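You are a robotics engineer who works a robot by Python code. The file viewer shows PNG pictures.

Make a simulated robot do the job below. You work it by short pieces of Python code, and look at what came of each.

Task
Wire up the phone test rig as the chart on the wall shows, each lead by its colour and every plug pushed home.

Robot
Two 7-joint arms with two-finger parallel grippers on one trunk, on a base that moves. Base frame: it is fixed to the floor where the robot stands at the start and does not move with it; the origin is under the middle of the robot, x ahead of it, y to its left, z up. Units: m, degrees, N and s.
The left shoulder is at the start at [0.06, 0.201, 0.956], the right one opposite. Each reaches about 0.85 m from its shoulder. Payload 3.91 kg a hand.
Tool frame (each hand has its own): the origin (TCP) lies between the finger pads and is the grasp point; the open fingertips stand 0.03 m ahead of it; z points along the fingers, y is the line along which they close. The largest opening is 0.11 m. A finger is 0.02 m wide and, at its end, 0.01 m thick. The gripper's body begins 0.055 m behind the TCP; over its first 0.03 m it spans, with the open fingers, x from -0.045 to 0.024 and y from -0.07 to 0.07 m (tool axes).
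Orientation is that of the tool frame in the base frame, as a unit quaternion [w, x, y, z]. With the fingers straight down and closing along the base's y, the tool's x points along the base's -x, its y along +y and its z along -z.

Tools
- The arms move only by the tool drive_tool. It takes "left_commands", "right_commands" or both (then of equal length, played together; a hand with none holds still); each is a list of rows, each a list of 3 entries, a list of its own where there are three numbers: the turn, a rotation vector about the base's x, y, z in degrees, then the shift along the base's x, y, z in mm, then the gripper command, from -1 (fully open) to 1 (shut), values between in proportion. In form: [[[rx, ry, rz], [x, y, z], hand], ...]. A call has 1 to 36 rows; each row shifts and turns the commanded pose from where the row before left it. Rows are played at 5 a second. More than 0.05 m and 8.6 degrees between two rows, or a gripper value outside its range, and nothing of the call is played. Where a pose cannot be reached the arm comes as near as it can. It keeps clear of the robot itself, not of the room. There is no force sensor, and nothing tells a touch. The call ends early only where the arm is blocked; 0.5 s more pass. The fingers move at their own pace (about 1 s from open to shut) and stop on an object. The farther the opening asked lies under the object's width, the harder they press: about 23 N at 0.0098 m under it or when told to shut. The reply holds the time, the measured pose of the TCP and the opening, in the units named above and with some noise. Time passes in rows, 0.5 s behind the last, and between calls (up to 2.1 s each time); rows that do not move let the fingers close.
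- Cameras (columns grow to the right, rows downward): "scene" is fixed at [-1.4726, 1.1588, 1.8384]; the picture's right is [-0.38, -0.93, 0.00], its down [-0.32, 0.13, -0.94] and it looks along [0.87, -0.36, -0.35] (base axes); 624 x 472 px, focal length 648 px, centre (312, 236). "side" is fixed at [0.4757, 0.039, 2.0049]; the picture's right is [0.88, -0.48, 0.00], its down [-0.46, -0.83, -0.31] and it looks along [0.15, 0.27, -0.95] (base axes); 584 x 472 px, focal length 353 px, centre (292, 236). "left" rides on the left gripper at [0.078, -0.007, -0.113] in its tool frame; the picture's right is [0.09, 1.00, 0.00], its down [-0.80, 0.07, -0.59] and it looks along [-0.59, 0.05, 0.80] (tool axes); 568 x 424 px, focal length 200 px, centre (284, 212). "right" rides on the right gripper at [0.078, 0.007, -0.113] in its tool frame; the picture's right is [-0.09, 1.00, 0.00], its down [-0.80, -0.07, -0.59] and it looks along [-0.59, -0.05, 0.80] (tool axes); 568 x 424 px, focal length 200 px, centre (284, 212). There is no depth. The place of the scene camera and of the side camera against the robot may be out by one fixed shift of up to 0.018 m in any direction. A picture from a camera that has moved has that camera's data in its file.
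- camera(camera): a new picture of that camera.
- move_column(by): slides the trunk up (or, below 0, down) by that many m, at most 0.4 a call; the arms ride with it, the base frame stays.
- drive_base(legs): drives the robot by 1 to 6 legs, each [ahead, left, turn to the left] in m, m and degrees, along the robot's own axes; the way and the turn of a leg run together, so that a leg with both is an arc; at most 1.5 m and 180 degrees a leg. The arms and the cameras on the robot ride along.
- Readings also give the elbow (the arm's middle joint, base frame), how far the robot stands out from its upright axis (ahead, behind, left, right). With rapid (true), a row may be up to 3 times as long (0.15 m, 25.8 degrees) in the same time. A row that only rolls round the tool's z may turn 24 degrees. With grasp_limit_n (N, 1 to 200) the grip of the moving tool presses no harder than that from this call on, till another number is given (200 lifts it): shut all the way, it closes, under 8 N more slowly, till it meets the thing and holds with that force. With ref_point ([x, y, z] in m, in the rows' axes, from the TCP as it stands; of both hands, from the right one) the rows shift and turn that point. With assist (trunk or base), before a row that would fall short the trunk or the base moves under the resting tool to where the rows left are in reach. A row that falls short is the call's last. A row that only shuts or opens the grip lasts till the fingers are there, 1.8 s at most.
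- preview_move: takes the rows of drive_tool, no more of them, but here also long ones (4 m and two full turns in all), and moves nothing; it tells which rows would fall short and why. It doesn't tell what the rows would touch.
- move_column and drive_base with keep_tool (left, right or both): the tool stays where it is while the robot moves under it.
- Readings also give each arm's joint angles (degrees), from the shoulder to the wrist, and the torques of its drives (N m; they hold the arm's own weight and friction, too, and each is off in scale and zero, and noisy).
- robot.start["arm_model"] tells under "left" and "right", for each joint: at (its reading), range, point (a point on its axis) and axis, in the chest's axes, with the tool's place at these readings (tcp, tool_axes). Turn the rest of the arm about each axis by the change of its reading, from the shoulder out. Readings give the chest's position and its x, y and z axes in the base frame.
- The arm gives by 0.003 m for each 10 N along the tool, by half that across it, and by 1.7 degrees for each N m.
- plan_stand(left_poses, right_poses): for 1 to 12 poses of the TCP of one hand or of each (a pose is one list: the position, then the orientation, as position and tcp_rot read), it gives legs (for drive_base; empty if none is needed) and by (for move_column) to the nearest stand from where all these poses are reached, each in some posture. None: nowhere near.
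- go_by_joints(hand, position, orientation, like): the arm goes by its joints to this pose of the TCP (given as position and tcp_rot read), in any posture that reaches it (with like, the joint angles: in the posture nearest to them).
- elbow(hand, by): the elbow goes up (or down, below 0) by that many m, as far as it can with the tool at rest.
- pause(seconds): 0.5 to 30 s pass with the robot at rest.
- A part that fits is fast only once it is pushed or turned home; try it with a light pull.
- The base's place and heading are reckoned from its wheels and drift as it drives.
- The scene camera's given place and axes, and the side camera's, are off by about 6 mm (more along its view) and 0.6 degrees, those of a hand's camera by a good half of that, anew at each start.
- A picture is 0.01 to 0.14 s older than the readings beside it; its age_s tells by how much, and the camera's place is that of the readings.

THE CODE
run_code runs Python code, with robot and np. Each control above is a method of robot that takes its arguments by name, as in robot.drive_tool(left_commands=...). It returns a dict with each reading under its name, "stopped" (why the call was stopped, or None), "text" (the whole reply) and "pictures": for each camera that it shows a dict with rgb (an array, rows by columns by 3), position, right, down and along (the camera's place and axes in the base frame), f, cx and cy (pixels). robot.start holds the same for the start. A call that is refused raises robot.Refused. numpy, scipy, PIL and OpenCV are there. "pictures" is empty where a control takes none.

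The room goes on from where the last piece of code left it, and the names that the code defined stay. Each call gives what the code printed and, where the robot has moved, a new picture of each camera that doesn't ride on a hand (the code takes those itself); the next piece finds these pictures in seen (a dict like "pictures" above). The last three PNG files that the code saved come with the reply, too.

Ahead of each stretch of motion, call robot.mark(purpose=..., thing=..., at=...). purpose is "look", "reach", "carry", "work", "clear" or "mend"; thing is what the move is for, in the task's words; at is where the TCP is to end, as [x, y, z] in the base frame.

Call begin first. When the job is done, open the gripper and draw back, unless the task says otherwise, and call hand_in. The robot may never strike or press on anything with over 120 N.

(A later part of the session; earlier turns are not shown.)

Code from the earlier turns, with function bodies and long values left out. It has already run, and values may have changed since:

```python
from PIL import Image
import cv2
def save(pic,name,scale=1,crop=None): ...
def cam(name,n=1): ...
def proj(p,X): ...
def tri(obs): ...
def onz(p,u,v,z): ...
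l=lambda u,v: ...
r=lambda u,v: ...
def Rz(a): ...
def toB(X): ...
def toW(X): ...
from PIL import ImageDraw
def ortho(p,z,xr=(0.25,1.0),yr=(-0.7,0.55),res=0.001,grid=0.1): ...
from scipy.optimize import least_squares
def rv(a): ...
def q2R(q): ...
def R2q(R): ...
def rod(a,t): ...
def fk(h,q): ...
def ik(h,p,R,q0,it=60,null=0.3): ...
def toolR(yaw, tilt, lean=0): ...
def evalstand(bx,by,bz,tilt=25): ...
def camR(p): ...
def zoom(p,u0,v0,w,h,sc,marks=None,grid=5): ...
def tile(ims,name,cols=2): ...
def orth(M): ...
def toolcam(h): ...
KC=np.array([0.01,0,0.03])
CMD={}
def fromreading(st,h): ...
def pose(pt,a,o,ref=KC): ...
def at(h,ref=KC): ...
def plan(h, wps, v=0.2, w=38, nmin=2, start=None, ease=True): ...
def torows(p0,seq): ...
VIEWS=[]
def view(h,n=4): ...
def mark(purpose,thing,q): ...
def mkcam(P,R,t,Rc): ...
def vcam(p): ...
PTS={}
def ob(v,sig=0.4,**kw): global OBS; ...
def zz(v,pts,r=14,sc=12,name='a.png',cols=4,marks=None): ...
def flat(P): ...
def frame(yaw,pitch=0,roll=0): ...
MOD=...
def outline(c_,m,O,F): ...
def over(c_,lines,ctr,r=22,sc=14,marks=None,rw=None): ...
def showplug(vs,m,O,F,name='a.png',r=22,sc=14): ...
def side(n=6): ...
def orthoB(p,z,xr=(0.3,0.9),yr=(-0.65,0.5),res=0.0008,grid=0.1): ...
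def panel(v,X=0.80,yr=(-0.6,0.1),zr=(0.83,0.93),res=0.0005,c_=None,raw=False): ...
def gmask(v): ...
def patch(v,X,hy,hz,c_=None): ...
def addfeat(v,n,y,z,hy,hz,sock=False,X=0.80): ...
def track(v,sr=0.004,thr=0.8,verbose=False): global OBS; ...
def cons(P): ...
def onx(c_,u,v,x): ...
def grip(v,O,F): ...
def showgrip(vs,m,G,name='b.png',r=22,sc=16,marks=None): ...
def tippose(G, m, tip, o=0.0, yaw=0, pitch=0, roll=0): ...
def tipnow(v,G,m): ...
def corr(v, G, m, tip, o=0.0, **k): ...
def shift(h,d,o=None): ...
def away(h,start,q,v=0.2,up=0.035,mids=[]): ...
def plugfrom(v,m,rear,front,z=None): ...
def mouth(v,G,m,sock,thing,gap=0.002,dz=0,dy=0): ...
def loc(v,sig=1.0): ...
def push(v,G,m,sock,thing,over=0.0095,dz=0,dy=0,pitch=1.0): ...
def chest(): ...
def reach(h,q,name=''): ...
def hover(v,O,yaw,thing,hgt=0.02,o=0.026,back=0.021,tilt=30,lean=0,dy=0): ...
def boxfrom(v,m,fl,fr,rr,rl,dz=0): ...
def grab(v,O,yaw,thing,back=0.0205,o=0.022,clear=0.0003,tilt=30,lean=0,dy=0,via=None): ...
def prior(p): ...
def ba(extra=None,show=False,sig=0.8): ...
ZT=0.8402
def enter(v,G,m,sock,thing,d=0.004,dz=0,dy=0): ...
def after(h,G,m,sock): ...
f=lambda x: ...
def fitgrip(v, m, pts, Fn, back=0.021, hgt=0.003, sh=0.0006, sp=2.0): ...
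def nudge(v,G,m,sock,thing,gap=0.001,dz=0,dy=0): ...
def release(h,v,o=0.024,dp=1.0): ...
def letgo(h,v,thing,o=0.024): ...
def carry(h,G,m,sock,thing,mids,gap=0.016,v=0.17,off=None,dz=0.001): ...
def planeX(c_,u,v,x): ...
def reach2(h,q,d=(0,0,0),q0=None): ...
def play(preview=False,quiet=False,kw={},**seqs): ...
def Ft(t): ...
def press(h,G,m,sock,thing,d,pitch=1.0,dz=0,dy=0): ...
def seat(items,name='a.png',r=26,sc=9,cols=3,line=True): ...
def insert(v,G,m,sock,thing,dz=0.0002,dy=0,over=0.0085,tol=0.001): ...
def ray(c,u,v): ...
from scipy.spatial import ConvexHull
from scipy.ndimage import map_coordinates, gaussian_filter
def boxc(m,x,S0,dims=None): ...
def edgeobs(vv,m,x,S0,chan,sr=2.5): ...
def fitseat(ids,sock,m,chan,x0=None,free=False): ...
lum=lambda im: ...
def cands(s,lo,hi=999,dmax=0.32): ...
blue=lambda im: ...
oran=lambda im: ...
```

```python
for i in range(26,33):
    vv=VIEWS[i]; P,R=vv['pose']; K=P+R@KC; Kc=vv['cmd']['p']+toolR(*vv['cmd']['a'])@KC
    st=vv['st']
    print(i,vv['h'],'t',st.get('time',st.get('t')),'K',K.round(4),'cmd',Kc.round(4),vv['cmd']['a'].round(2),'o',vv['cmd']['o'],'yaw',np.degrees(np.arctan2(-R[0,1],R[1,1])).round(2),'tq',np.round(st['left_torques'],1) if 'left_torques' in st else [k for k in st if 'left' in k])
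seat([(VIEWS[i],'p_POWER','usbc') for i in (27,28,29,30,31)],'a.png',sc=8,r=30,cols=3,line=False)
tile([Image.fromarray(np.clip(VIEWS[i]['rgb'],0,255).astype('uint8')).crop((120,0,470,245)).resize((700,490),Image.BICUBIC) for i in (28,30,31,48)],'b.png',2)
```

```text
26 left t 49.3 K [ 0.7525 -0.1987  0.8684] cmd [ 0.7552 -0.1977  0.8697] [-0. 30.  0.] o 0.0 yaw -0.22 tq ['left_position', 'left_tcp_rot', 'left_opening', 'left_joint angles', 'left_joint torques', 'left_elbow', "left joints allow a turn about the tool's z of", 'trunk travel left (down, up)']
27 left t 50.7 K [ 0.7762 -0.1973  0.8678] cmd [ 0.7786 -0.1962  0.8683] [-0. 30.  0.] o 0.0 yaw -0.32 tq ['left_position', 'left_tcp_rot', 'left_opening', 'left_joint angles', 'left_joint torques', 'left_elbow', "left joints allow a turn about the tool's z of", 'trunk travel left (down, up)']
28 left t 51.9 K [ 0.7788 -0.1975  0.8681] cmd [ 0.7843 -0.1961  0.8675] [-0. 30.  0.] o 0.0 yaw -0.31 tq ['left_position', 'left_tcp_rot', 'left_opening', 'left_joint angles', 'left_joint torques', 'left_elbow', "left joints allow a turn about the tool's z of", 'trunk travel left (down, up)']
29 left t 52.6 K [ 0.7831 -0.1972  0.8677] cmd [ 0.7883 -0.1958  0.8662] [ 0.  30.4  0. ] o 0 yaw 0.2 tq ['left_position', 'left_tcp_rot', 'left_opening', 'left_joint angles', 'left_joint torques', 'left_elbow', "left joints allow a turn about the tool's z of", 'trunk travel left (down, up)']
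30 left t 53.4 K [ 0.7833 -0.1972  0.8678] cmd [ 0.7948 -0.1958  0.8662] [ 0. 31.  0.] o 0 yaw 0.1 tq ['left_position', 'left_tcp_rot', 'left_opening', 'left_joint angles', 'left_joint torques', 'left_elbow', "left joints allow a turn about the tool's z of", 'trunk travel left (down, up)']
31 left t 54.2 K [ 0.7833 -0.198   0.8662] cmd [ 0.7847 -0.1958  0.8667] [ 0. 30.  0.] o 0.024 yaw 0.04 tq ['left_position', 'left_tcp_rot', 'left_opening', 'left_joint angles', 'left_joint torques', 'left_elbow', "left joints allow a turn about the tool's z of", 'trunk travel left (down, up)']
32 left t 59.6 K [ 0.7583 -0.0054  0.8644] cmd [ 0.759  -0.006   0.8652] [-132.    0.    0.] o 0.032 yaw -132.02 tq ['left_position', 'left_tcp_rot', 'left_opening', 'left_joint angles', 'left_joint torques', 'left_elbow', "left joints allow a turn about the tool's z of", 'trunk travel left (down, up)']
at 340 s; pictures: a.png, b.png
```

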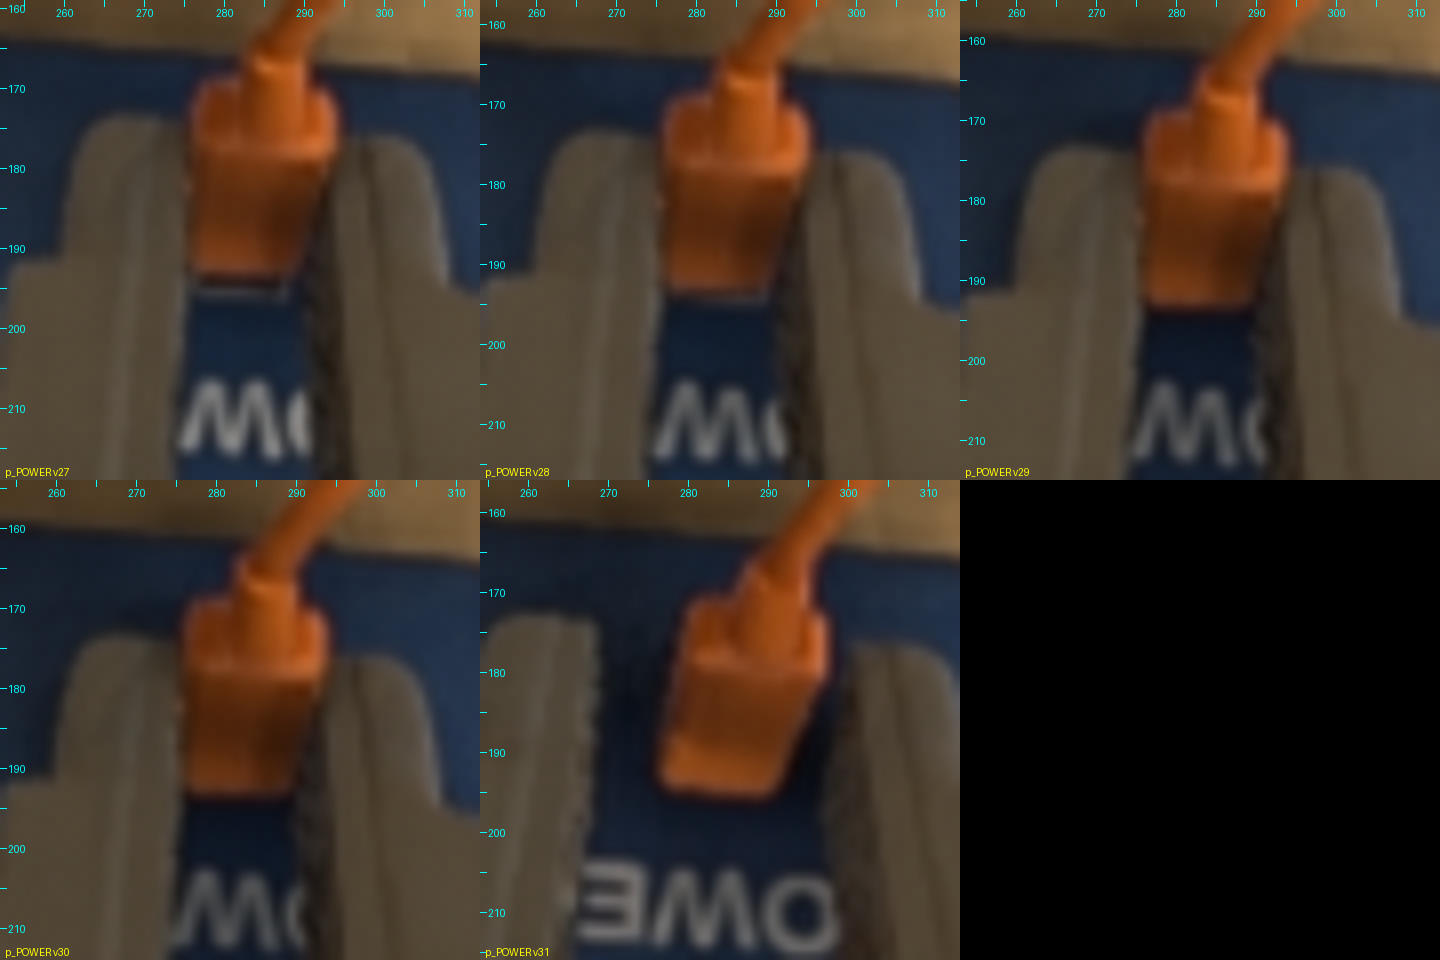

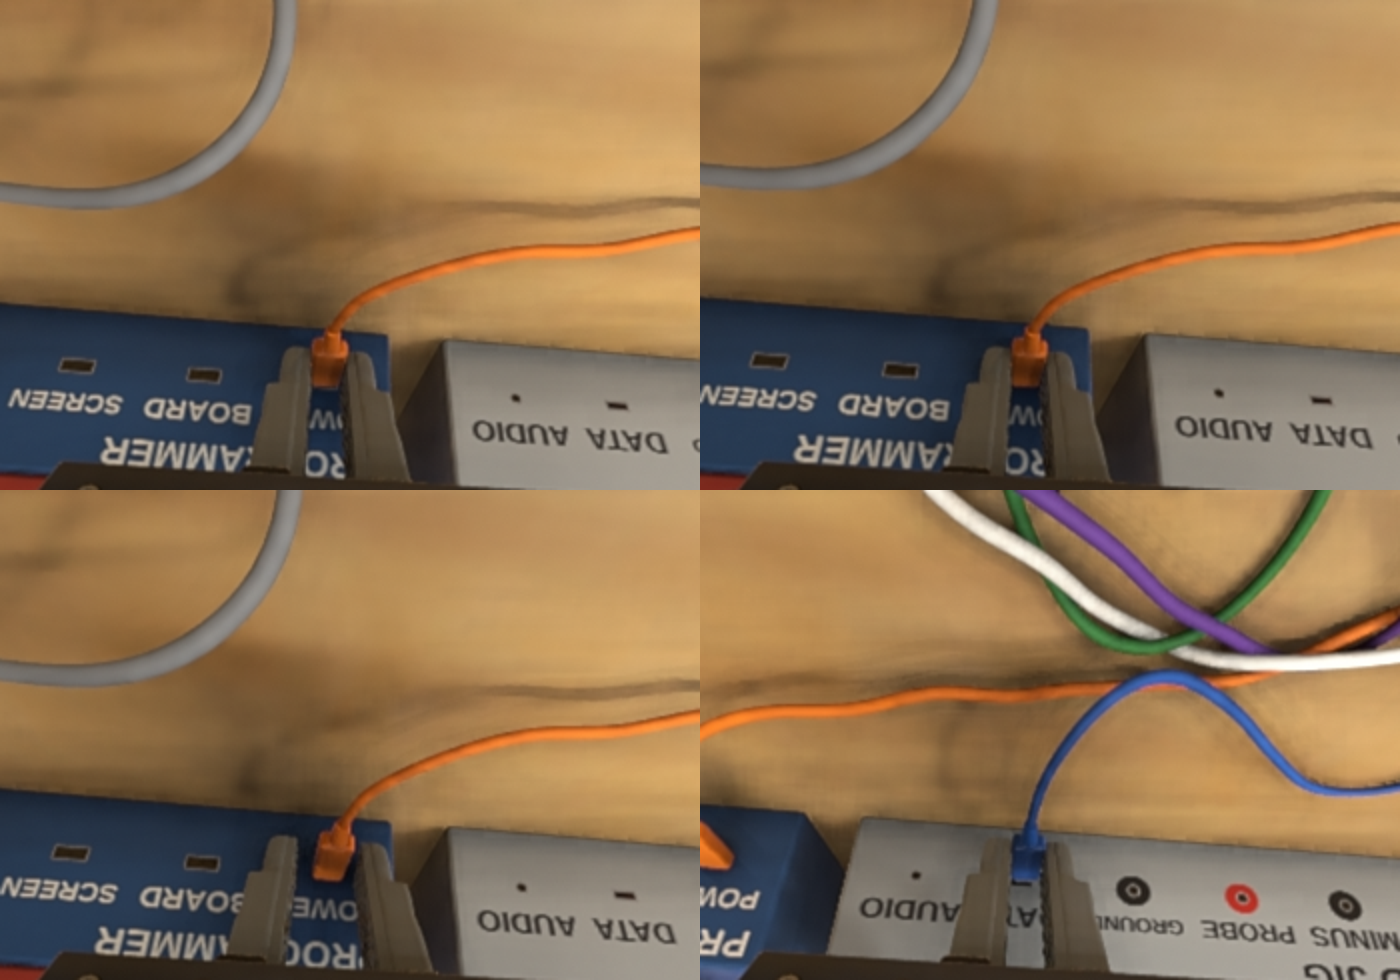

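```python
def bodyc(m,x,S0):
    a,b,r1,r2=MOD[m]['parts'][0]
    R=rv(np.radians([0,0,x[3]]))@rv(np.radians([0,x[4],0]))@rv(np.radians([x[5],0,0]))
    if MOD[m]['kind']=='box': ring=[(y,z) for y in(-r1,r1) for z in(-r2,r2)]
    else: ring=[(r1*np.cos(t),r1*np.sin(t)) for t in np.arange(20)*np.pi/10]
    C=np.array([[xx,y,z] for xx in(a,0) for y,z in ring]); return S0+np.array(x[:3])/1000+C@R.T,len(ring)
def edgeobs2(vv,m,x,S0,sr,front=True):
    c=vcam(vv); C,N=bodyc(m,x,S0); U=proj(c,C); hull=ConvexHull(U).vertices; cen=U.mean(0); im=vv['rgb'].astype(float); out=[]
    for i,j in zip(hull,np.roll(hull,-1)):
        if i<N and j<N: continue
        if i>=N and j>=N and not front: continue
        d=U[j]-U[i]; Ln=np.linalg.norm(d)
        if Ln<0.3: continue
        n=np.array([d[1],-d[0]])/Ln
        if n@(U[i]-cen)<0: n=-n
        ts=np.linspace(0.2,0.8,int(Ln/2)) if Ln>4 else [0.5]
        if not front: ts=np.linspace(0.08,0.6,int(Ln/2)+1) if i<N else np.linspace(0.4,0.92,int(Ln/2)+1)
        for t in ts:
            p=U[i]+t*d
            if not(4<p[0]<563 and 4<p[1]<420): continue
            s=np.arange(-sr,sr+.01,0.1); pr=np.array([map_coordinates(im[int(p[1])-12 if False else 0:,:,k],[p[1]+s*n[1]-0.5,p[0]+s*n[0]-0.5],order=1,mode='nearest') for k in range(3)])
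            g=gaussian_filter(np.linalg.norm(np.gradient(pr,axis=1),axis=0),4); k=np.argmax(g)
            if k in(0,len(s)-1) or g[k]<0.8: continue
            out.append((vv['id'],i,j,p+s[k]*n,n))
    return out
def fit2(ids,sock,m,x0=None,front=True):
    x=np.array(x0 if x0 is not None else [0,0,0,0,0,0.]); S0=PTS[sock]; cams={i:vcam(VIEWS[i]) for i in ids}; bl=0
    for it in range(3):
        ob_=sum([edgeobs2(VIEWS[i],m,x,S0,2.5 if it<1 else 1.6,front) for i in ids],[])
        def f(z):
            Us={i:proj(cams[i],bodyc(m,z[:6],S0)[0]) for i in ids}; r=[]
            for i,a,b,p,n in ob_:
                U=Us[i]; d=U[b]-U[a]; nn=np.array([d[1],-d[0]])/np.linalg.norm(d); nn*=np.sign(nn@n); r.append((p-U[a])@nn-z[6])
            return np.r_[r,z[0]/5,z[1]/0.5,z[2]/0.5,z[5]/3,z[6]/0.5]
        sol=least_squares(f,np.r_[x,bl],loss='soft_l1',f_scale=0.3); x=sol.x[:6]; bl=sol.x[6]
    print('%9s'%sock,ids,'d',x[:3].round(2),'ypr',x[3:].round(1),'bl %.2f n %d med %.2f'%(bl,len(ob_),np.median(abs(sol.fun)))); return x
for s,lo in [('t_POWER',20),('p_OUT',15),('j_AUDIO',78),('j_GROUND',128),('m_COMMON',128),('j_MINUS',128),('s_MINUS',128),('j_PLUS',143),('s_PLUS',143),('k_INPUT',78)]: print(s,cands(s,lo))
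fit2([48,51,62,66,77,98,101,124,127,161],'p_POWER','usbc',[0,0,0,-3,0,0])
fit2([92,93,94,95,98,99,100,101],'t_POWER','barrel')
fit2([59,74,77,92,95,98,101],'p_OUT','barrel')
fit2([126,127,140,141,159,161,162,165],'j_DATA','usbc')
fit2([124,127,159,161,162,165],'j_AUDIO','audio')
fit2([140,141,161,162,165],'j_GROUND','banana')
fit2([154,155,157],'m_COMMON','banana')
fit2([154,155,157,161,162],'s_USB','usba')
```

```text
t_POWER [92, 93, 94, 95, 98, 99, 100, 101]
p_OUT [17, 18, 19, 21, 26, 27, 28, 29, 30, 31, 60, 64, 65, 66, 67, 68, 69, 70, 74, 75, 76, 77, 92, 93, 94, 95, 99, 100, 101]
j_AUDIO [98, 99, 100, 101, 111, 112, 113, 124, 125, 126, 127, 161, 162, 163, 164, 165]
j_GROUND [140, 141, 142, 143, 161, 162, 163, 164, 165]
m_COMMON [154, 155, 156, 157]
j_MINUS [140, 141, 142, 143, 162, 163, 164, 165]
s_MINUS [134, 135, 136, 137, 140, 141, 142, 143, 154, 155, 156, 157]
j_PLUS [154, 155, 156, 157, 161, 162, 163, 164, 165]
s_PLUS [154, 155, 156, 157]
k_INPUT []
  p_POWER [48, 51, 62, 66, 77, 98, 101, 124, 127, 161] d [-1.59  0.13  0.32] ypr [-4.7 -1.5 -0.5] bl 0.49 n 316 med 0.11
  t_POWER [92, 93, 94, 95, 98, 99, 100, 101] d [0.58 0.07 0.05] ypr [-4.  -0.1 -0. ] bl -0.16 n 217 med 0.17
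    p_OUT [59, 74, 77, 92, 95, 98, 101] d [-0.2   0.01  0.09] ypr [ 0.1 -0.1 -0.9] bl 0.07 n 214 med 0.16
   j_DATA [126, 127, 140, 141, 159, 161, 162, 165] d [-0.36  0.09  0.49] ypr [ 0.5 -0.4 -2.9] bl -0.15 n 249 med 0.15
  j_AUDIO [124, 127, 159, 161, 162, 165] d [-0.05 -0.1   0.03] ypr [-1.8  1.1 -0.4] bl 0.43 n 170 med 0.11
 j_GROUND [140, 141, 161, 162, 165] d [2.92 0.02 0.29] ypr [ 0.  -0.6  0.1] bl 0.36 n 116 med 0.18
 m_COMMON [154, 155, 157] d [ 1.36 -0.14  0.15] ypr [ 21.8 -29.5  -0.1] bl 0.55 n 82 med 0.15
    s_USB [154, 155, 157, 161, 162] d [-0.05  0.22  0.12] ypr [-0.7 -0.8  2.4] bl -0.22 n 156 med 0.13
at 340 s; pictures: none, as the robot has not moved
```

```python
def hsv(vv): return cv2.cvtColor(np.clip(vv['rgb'],0,255).astype('uint8'),cv2.COLOR_RGB2HSV).astype(float)
def cmask(vv,col):
    H=hsv(vv); h_,s_,v_=H[...,0],H[...,1],H[...,2]
    if col=='purple': m=(h_>128)&(h_<165)&(s_>60)
    if col=='blue': m=(h_>102)&(h_<122)&(s_>90)&(v_>100)
    if col=='orange': m=(h_>4)&(h_<14.5)&(s_>165)&(v_>130)
    return m
ids=[147,158,168,160,161,127,150,144]
ims=[]
for i in ids:
    vv=VIEWS[i]; im=np.clip(vv['rgb'],0,255).astype('uint8').copy()
    im[cmask(vv,'purple')]=(255,0,255); im[cmask(vv,'blue')]=(0,255,255); im[cmask(vv,'orange')]=(255,0,0)
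    I=Image.fromarray(im); ImageDraw.Draw(I).text((5,5),'v%d'%i,fill=(0,0,0)); ims.append(I)
tile(ims,'a.png',3); print(len(VIEWS))
```

```text
169
at 340 s; pictures: a.png
```

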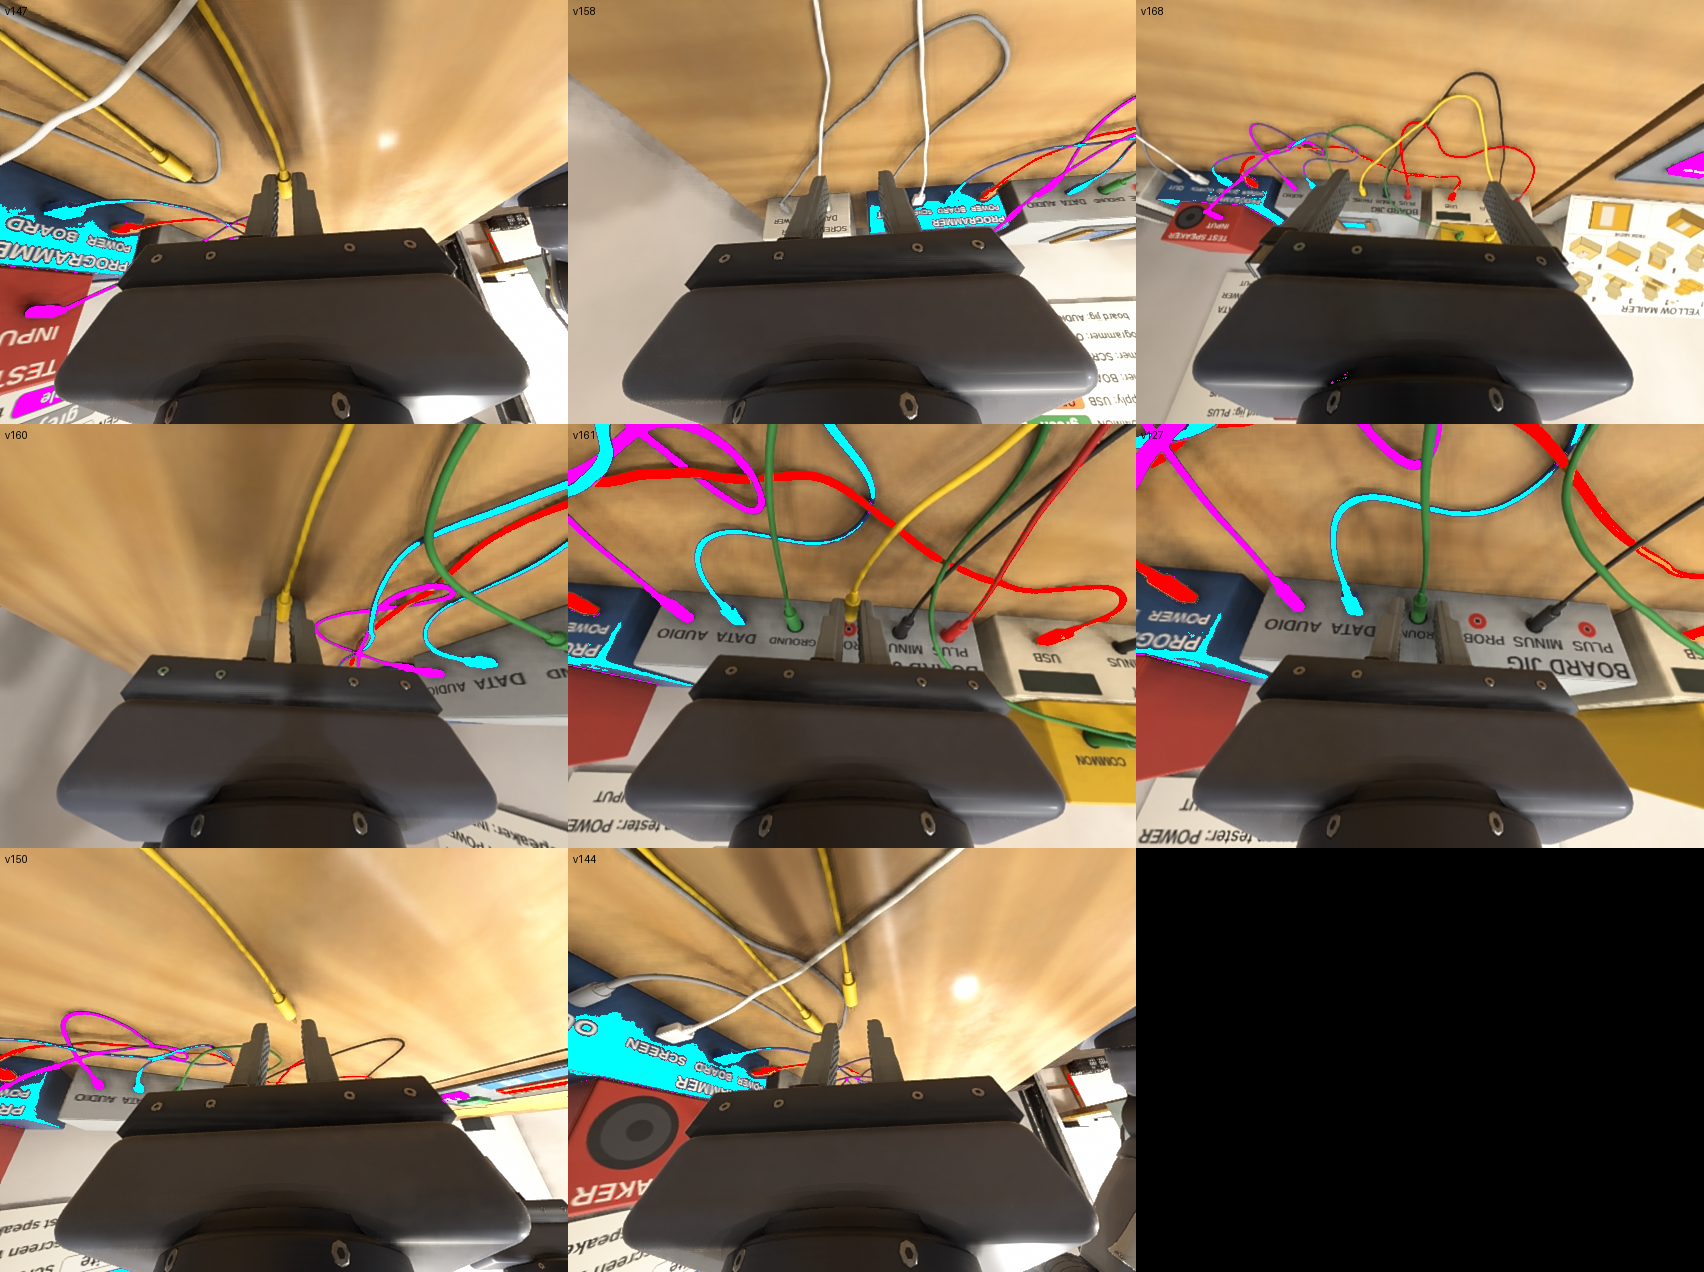

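```python
from scipy.ndimage import distance_transform_edt
S=side(8); Sc=S['position']
DT={}
for col in ['purple','blue','orange']:
    for i in (147,158,168,150): DT[col,i]=distance_transform_edt(~cmask(VIEWS[i],col))
def lift(col,xy,zs=np.arange(0.842,0.96,0.001),use=(147,158,168,150)):
    P0=np.array([xy[0],xy[1]-0.005,ZT+0.006]); best=[]
    for z in zs:
        P=P0+(Sc-P0)*(z-P0[2])/(Sc[2]-P0[2]); ds=[]
        for i in use:
            u=proj(vcam(VIEWS[i]),P)
            if not(2<u[0]<565 and 2<u[1]<420): continue
            if u[1]>232 and 90<u[0]<470: continue
            ds.append(min(8,DT[col,i][int(u[1]),int(u[0])]))
        best.append((np.mean(ds) if len(ds)>1 else 99,len(ds),P))
    c=np.array([b[0] for b in best]); k=np.where(c<c.min()+0.3)[0]; b=best[int(np.median(k))]; print(col,xy,b[2].round(3),'res %.1f n %d'%b[:2],'z range',zs[k[0]].round(3),zs[k[-1]].round(3)); return b[2]
orthoB(S,ZT+0.006,(0.66,0.86),(-0.32,-0.06),0.0002,0.02).save('a.png')
```

```text
at 340 s; pictures: a.png
```

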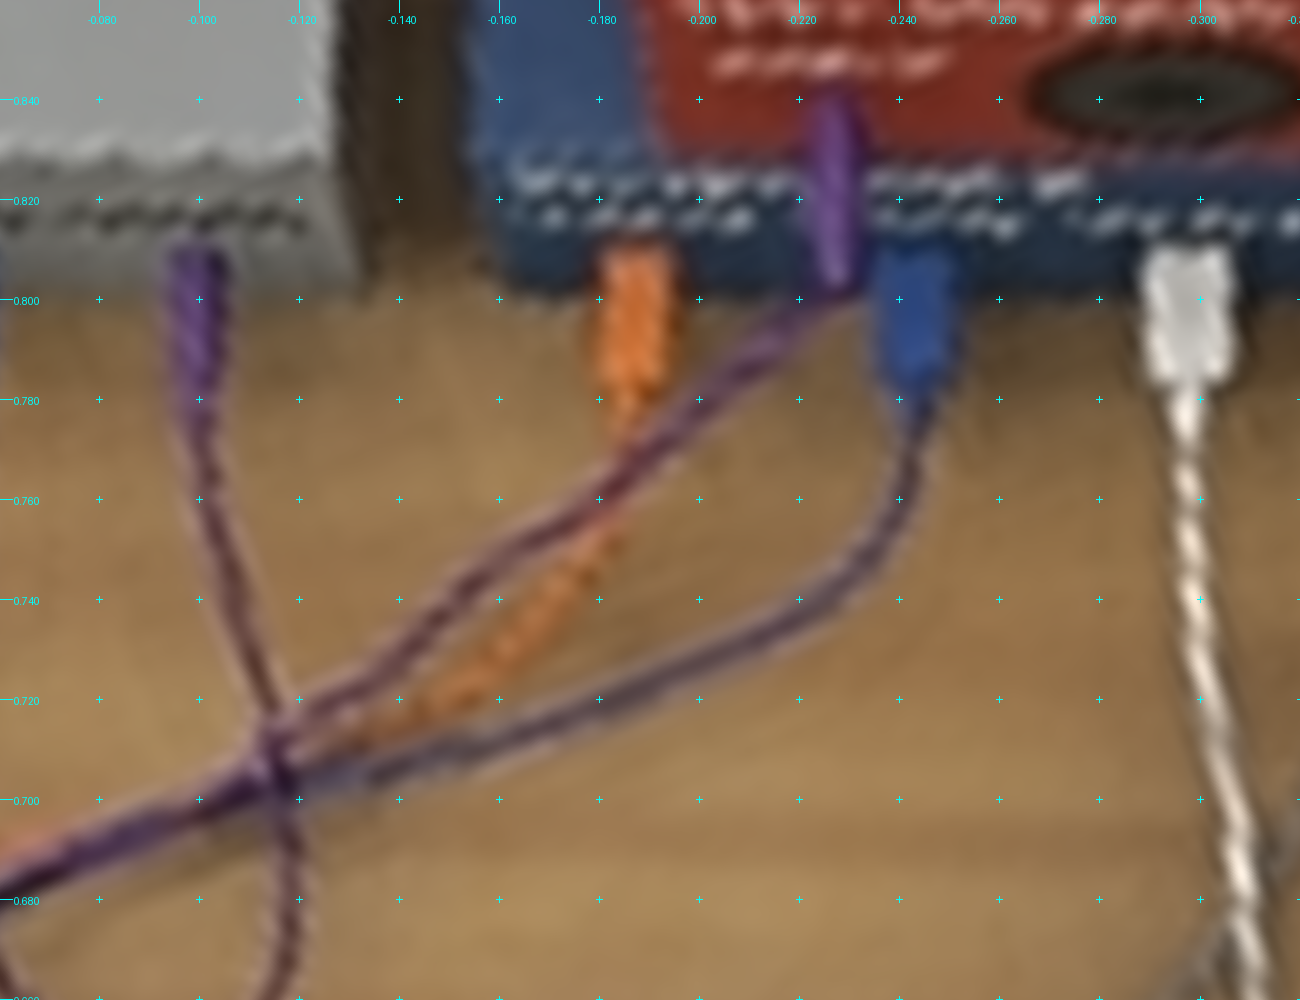

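```python
PUR=np.array([lift('purple',xy) for xy in [(0.803,-0.227),(0.793,-0.217),(0.778,-0.200),(0.761,-0.181),(0.746,-0.158),(0.727,-0.139),(0.714,-0.120)]])
BLU=np.array([lift('blue',xy,zs=np.arange(0.842,0.90,0.001)) for xy in [(0.77,-0.243),(0.748,-0.234),(0.733,-0.212),(0.72,-0.183),(0.71,-0.155),(0.703,-0.128)]])
ORA=np.array([lift('orange',xy,zs=np.arange(0.842,0.90,0.001)) for xy in [(0.772,-0.186),(0.748,-0.18),(0.732,-0.164),(0.717,-0.146)]])
print(PTS['k_INPUT'],KC,MOD['audio'])
```

```text
purple (0.803, -0.227) [ 0.769 -0.234  0.948] res 0.0 n 2 z range 0.947 0.95
purple (0.793, -0.217) [ 0.763 -0.224  0.938] res 1.6 n 2 z range 0.938 0.939
purple (0.778, -0.2) [ 0.752 -0.208  0.928] res 0.0 n 2 z range 0.926 0.93
purple (0.761, -0.181) [ 0.741 -0.19   0.913] res 0.0 n 2 z range 0.912 0.914
purple (0.746, -0.158) [ 0.731 -0.167  0.899] res 0.0 n 3 z range 0.896 0.903
purple (0.727, -0.139) [ 0.716 -0.148  0.886] res 0.0 n 3 z range 0.885 0.887
purple (0.714, -0.12) [ 0.707 -0.128  0.875] res 0.0 n 3 z range 0.875 0.876
blue (0.77, -0.243) [ 0.763 -0.248  0.869] res 0.0 n 3 z range 0.869 0.87
blue (0.748, -0.234) [ 0.742 -0.239  0.866] res 2.4 n 3 z range 0.866 0.866
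blue (0.733, -0.212) [ 0.724 -0.218  0.88 ] res 5.3 n 3 z range 0.858 0.89
blue (0.72, -0.183) [ 0.706 -0.191  0.899] res 4.5 n 2 z range 0.898 0.9
blue (0.71, -0.155) [ 0.709 -0.16   0.852] res 6.2 n 4 z range 0.851 0.854
blue (0.703, -0.128) [ 0.701 -0.134  0.856] res 2.2 n 4 z range 0.855 0.857
orange (0.772, -0.186) [ 0.765 -0.192  0.869] res 0.5 n 3 z range 0.868 0.871
orange (0.748, -0.18) [ 0.742 -0.186  0.866] res 0.0 n 3 z range 0.866 0.866
orange (0.732, -0.164) [ 0.729 -0.17   0.858] res 0.0 n 4 z range 0.857 0.86
orange (0.717, -0.146) [ 0.715 -0.152  0.854] res 0.0 n 4 z range 0.853 0.856
[ 0.8024 -0.2373  0.9503] [0.01 0.   0.03] {'kind': 'cyl', 'parts': [(-0.025, 0, 0.0045, 0.0045), (0, 0.012, 0.00175, 0.00175), (-0.035, -0.025, 0.0024, 0.0032)], 'L': 0.025, 'tip': 0.012, 'r': 0.0045}
at 340 s; pictures: none, as the robot has not moved
```

```python
q1=pose([0.702,-0.197,0.885],[0,50],0.022); qf=pose([0.7835,-0.197,0.863],[0,50],0.022)
reach('right',q1); reach('right',qf)
seq=plan('right',[pose([0.655,-0.25,0.92],[0,44],0.04),dict(q1,v=0.1)],v=0.2)
play(right=seq,preview=True)
mark('mend','orange lead',qf)
play(right=seq)
v=view('right',8); n=track(v,verbose=True); loc(v); P,R=v['pose']; print('K',P+R@KC,'rms',v.get('rms'),'yaw',np.degrees(np.arctan2(-R[0,1],R[1,1])))
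save(v,'a.png',2.5); zoom(v,224,130,120,110,9).save('b.png')
```

```text
right err 0.000 margin 45 [-53.  43. -51. 107.  -0.  -2.  16.] elbow [ 0.3  -0.19  1.25]
         right err 0.000 margin 62 [-39.  51. -41.  90.   7.   2.   8.] elbow [ 0.36 -0.2   1.21]
9 every row is in reach
right n 9 t 342.1 K [ 0.702 -0.197  0.885] err mm [-2.2  0.6 -1.5] deg [-0.29  0.07  0.13] open 0.022 q [-54.0, 43.1, -51.3, 107.9, -5.2, -3.0, 21.1] tq [-3.22, -13.78, -1.87, -5.46, 0.12, -0.76, -0.01]
169 [('j_da', 0.96, [-1.3, 0.4]), ('j_ta', 0.96, [-1.3, 0.5]), ('j_au', 0.97, [-1.1, 0.6]), ('j_io', 0.95, [-0.9, 0.7]), ('j_nd', 0.94, [-1.5, 0.4]), ('p_sc', 0.95, [0.1, 1.3]), ('t_da', 0.97, [1.3, 1.6]), ('t_ta', 0.95, [1.5, 1.7]), ('t_po', 0.9, [1.7, 1.8]), ('t_er', 0.92, [1.7, 1.9]), ('p_ee', 0.9, [0.3, 1.3]), ('p_ou', 0.97, [0.6, 1.4]), ('p_ut', 0.96, [0.7, 1.4]), ('j_pr', 0.84, [-1.9, 0.2]), ('j_be', 0.87, [-1.8, 0.3]), ('j_gr', 0.91, [-1.7, 0.3]), ('j_us', 0.85, [-1.9, 0.1]), ('j_jig', 0.87, [-1.7, 0.0])]
K [ 0.6988 -0.1976  0.8826] rms 0.06379251178386043 yaw 0.09781761869473646
at 342 s; pictures: scene, side, a.png, b.png
```

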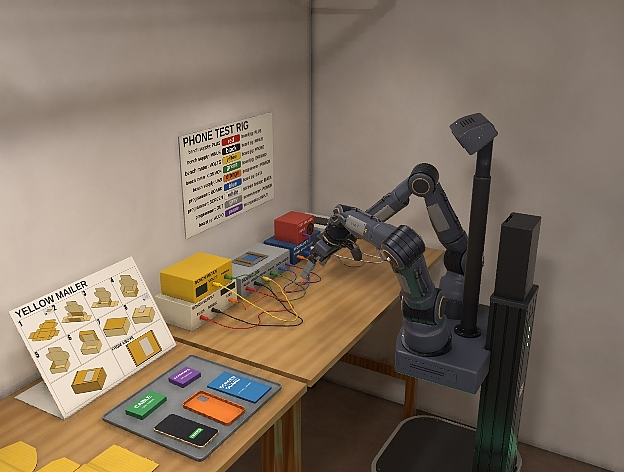

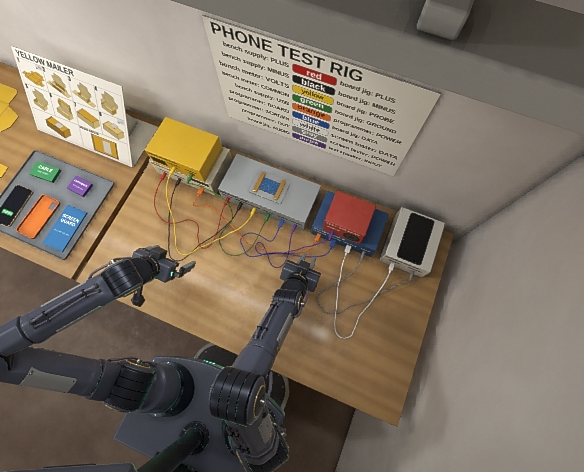

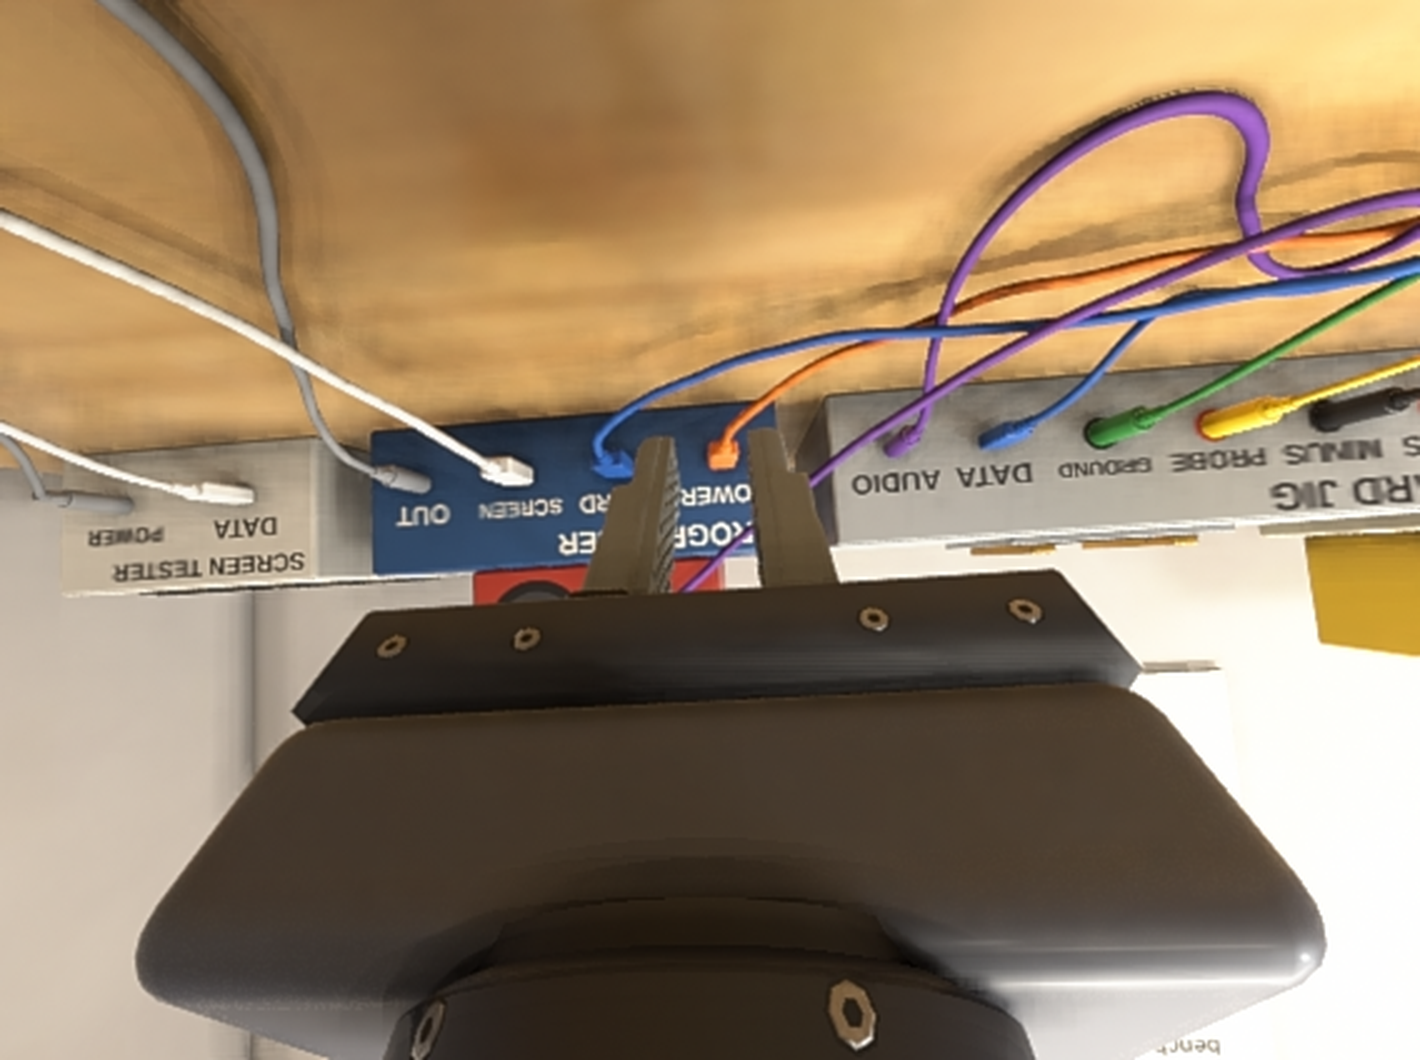

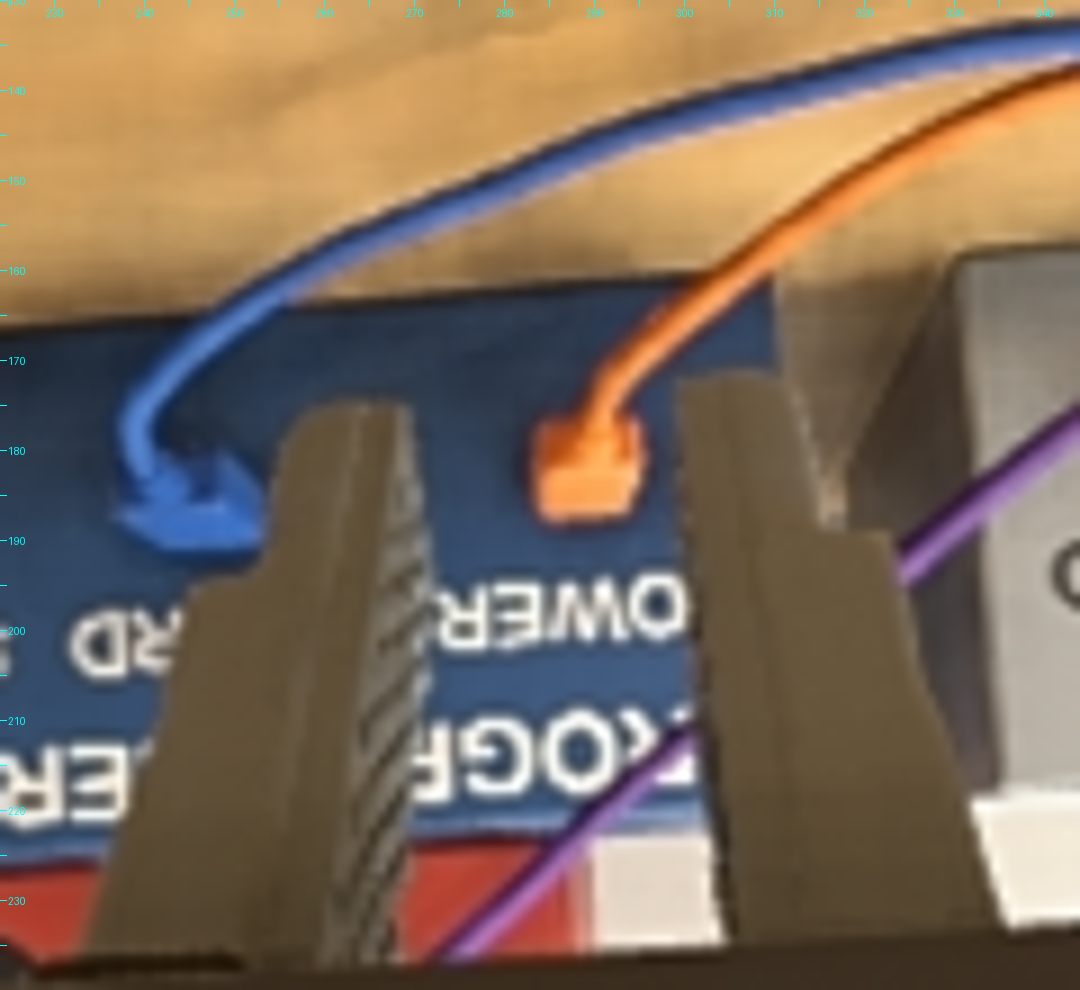

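```python
off=np.array([-0.0022,-0.0004,-0.0012])
Q=lambda x,z,o=0.022:pose(np.array([x,-0.197,z])-off,[0,50],o)
qf=Q(0.785,0.8615)
mark('mend','orange lead',qf)
seq=plan('right',[Q(0.726,0.8765),Q(0.762,0.873),dict(qf,v=0.04)],v=0.06)
play(right=seq)
v=view('right',8); n=track(v); loc(v); P,R=v['pose']; print(n,'K',P+R@KC,'rms',v.get('rms'),'yaw',np.degrees(np.arctan2(-R[0,1],R[1,1])))
save(v,'a.png',2.5); seat([(v,'p_POWER','usbc')],'b.png',sc=16,r=30,cols=1)
```

```text
right n 10 t 344.4 K [ 0.7872 -0.1966  0.8627] err mm [ 0.  -1.2 -2. ] deg [-0.28  0.11  0.1 ] open 0.0218 q [-38.5, 51.2, -40.5, 89.4, -6.1, 1.7, 19.9] tq [-4.36, -19.36, -1.23, -6.2, 0.02, -0.76, -0.06]
12 K [ 0.785  -0.1972  0.8599] rms 0.04939421418328352 yaw 0.08566666818207372
at 344 s; pictures: scene, side, a.png, b.png
```

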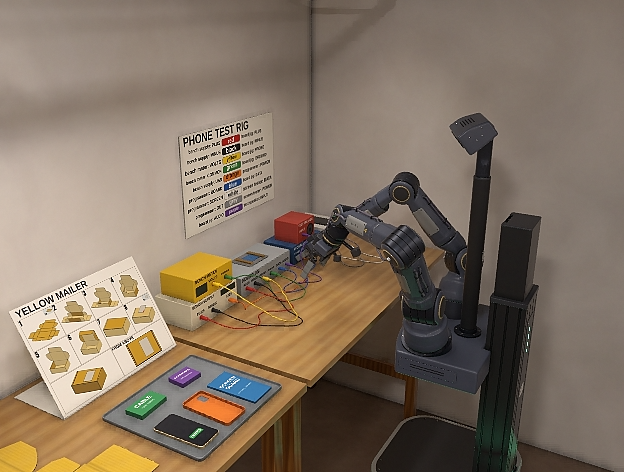

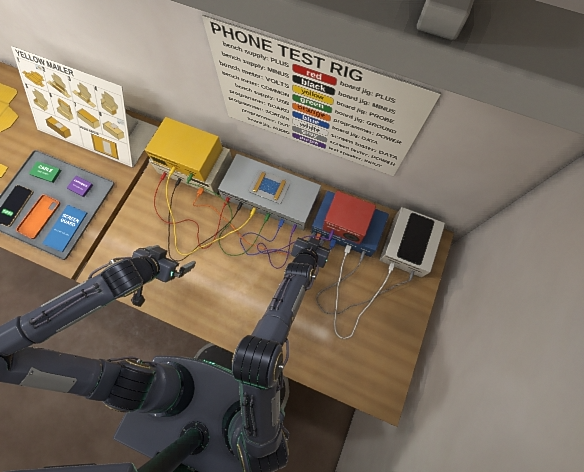

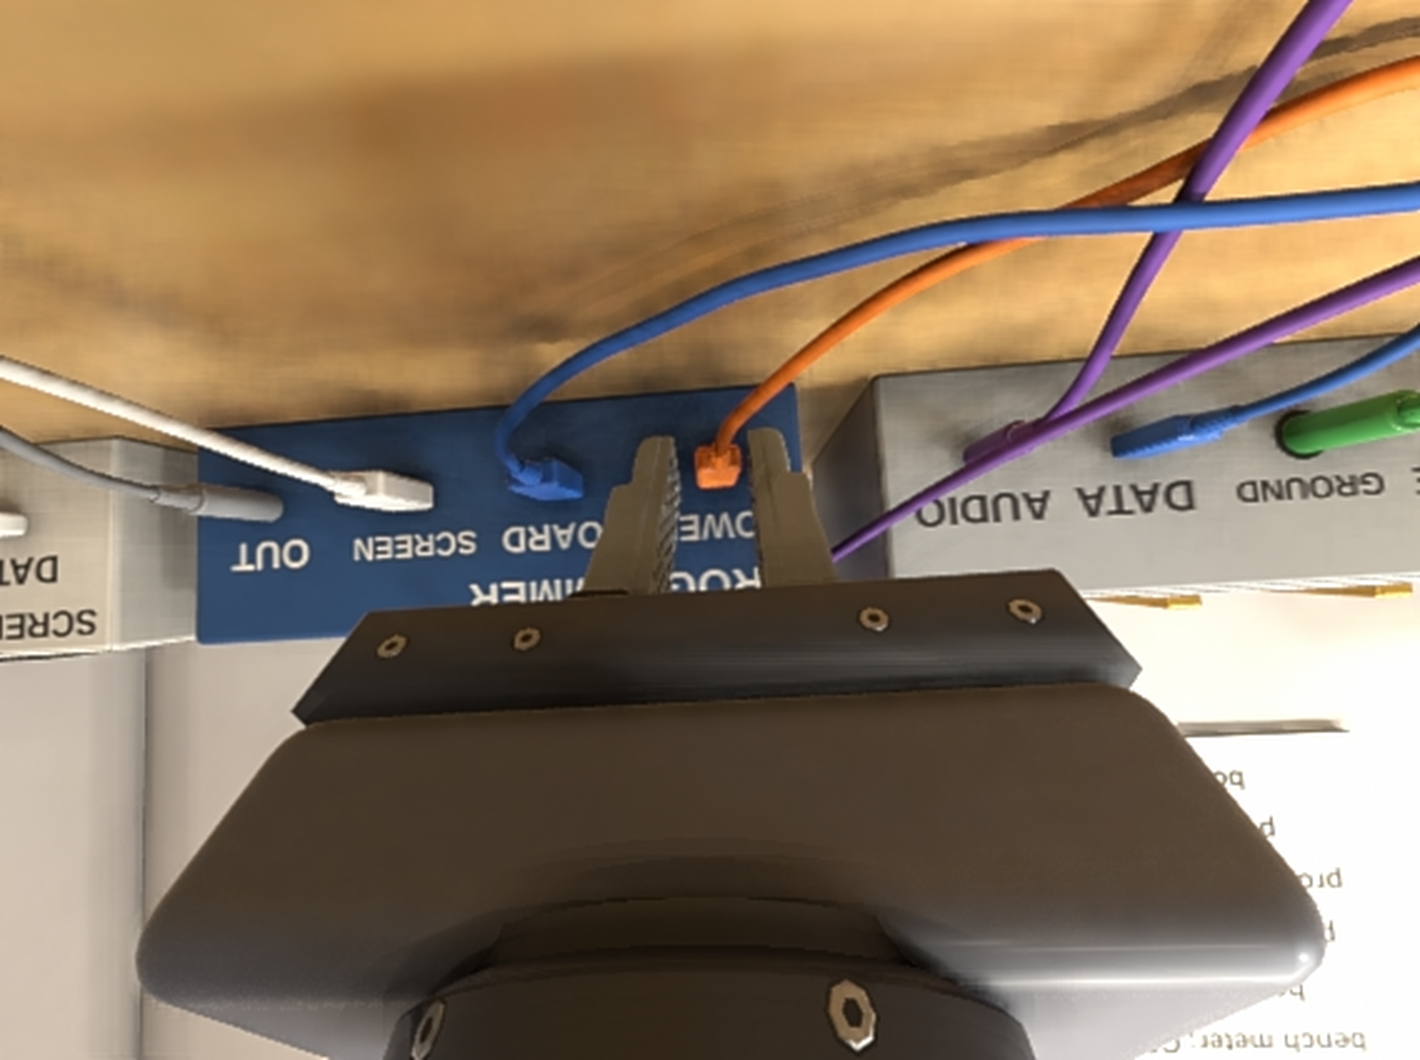

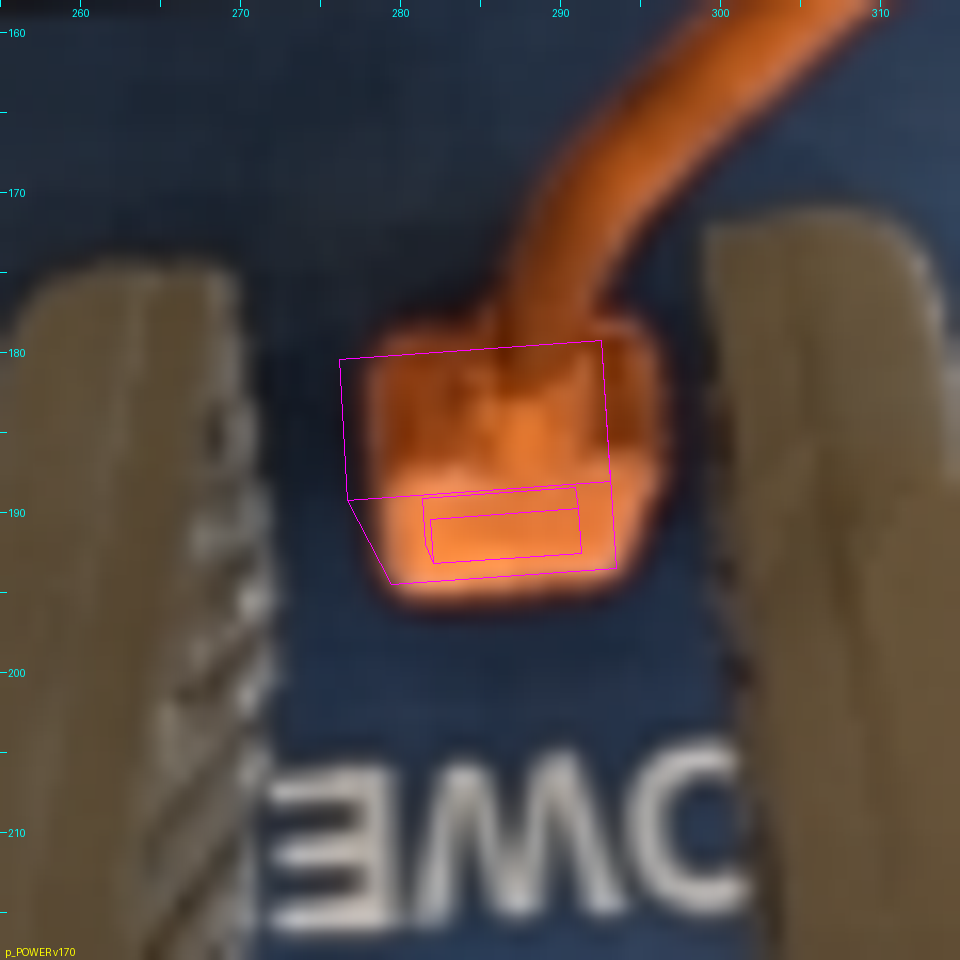

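```python
mark('mend','orange lead',CMD['right'])
play(right=[dict(CMD['right'],o=0.0)])
def rep(n=8):
    w=view('right',n); w['touch']=True; k=track(w); loc(w); P,R=w['pose']; print(k,'K',(P+R@KC).round(4),'rms %.2f'%w.get('rms'),'yaw %.2f'%np.degrees(np.arctan2(-R[0,1],R[1,1])),'tilt %.2f'%np.degrees(np.arctan2(R[0,2],-R[2,2]))); return w
wa=rep()
K=at('right'); a=CMD['right']['a']
seq=[pose(K+[0.004*k,0,0],a+[0,0.4*k,0],0) for k in (1,2)]
play(right=seq)
wb=rep()
seat([(wa,'p_POWER','usbc'),(wb,'p_POWER','usbc')],'b.png',sc=14,r=24,cols=2)
```

```text
right n 1 t 345.2 K [ 0.7872 -0.1966  0.8627] err mm [-0.3 -1.2 -1.5] deg [-0.33 -0.03  0.12] open 0.0116 q [-38.5, 51.1, -40.5, 89.5, -6.1, 1.8, 19.8] tq [-4.27, -19.53, -1.54, -6.28, 0.02, -0.73, -0.04]
12 K [ 0.7848 -0.1972  0.8604] rms 0.04 yaw 0.10 tilt 49.97
right n 2 t 346.0 K [ 0.7952 -0.1966  0.8627] err mm [-7.2 -1.  -1.4] deg [-0.33  0.77  0.11] open 0.0116 q [-38.6, 51.6, -40.7, 89.0, -5.9, 1.8, 20.0] tq [-3.64, -19.08, -2.35, -9.48, 0.06, -2.0, -0.03]
12 K [ 0.7855 -0.197   0.8603] rms 0.05 yaw -0.07 tilt 50.07
at 346 s; pictures: scene, side, b.png
```

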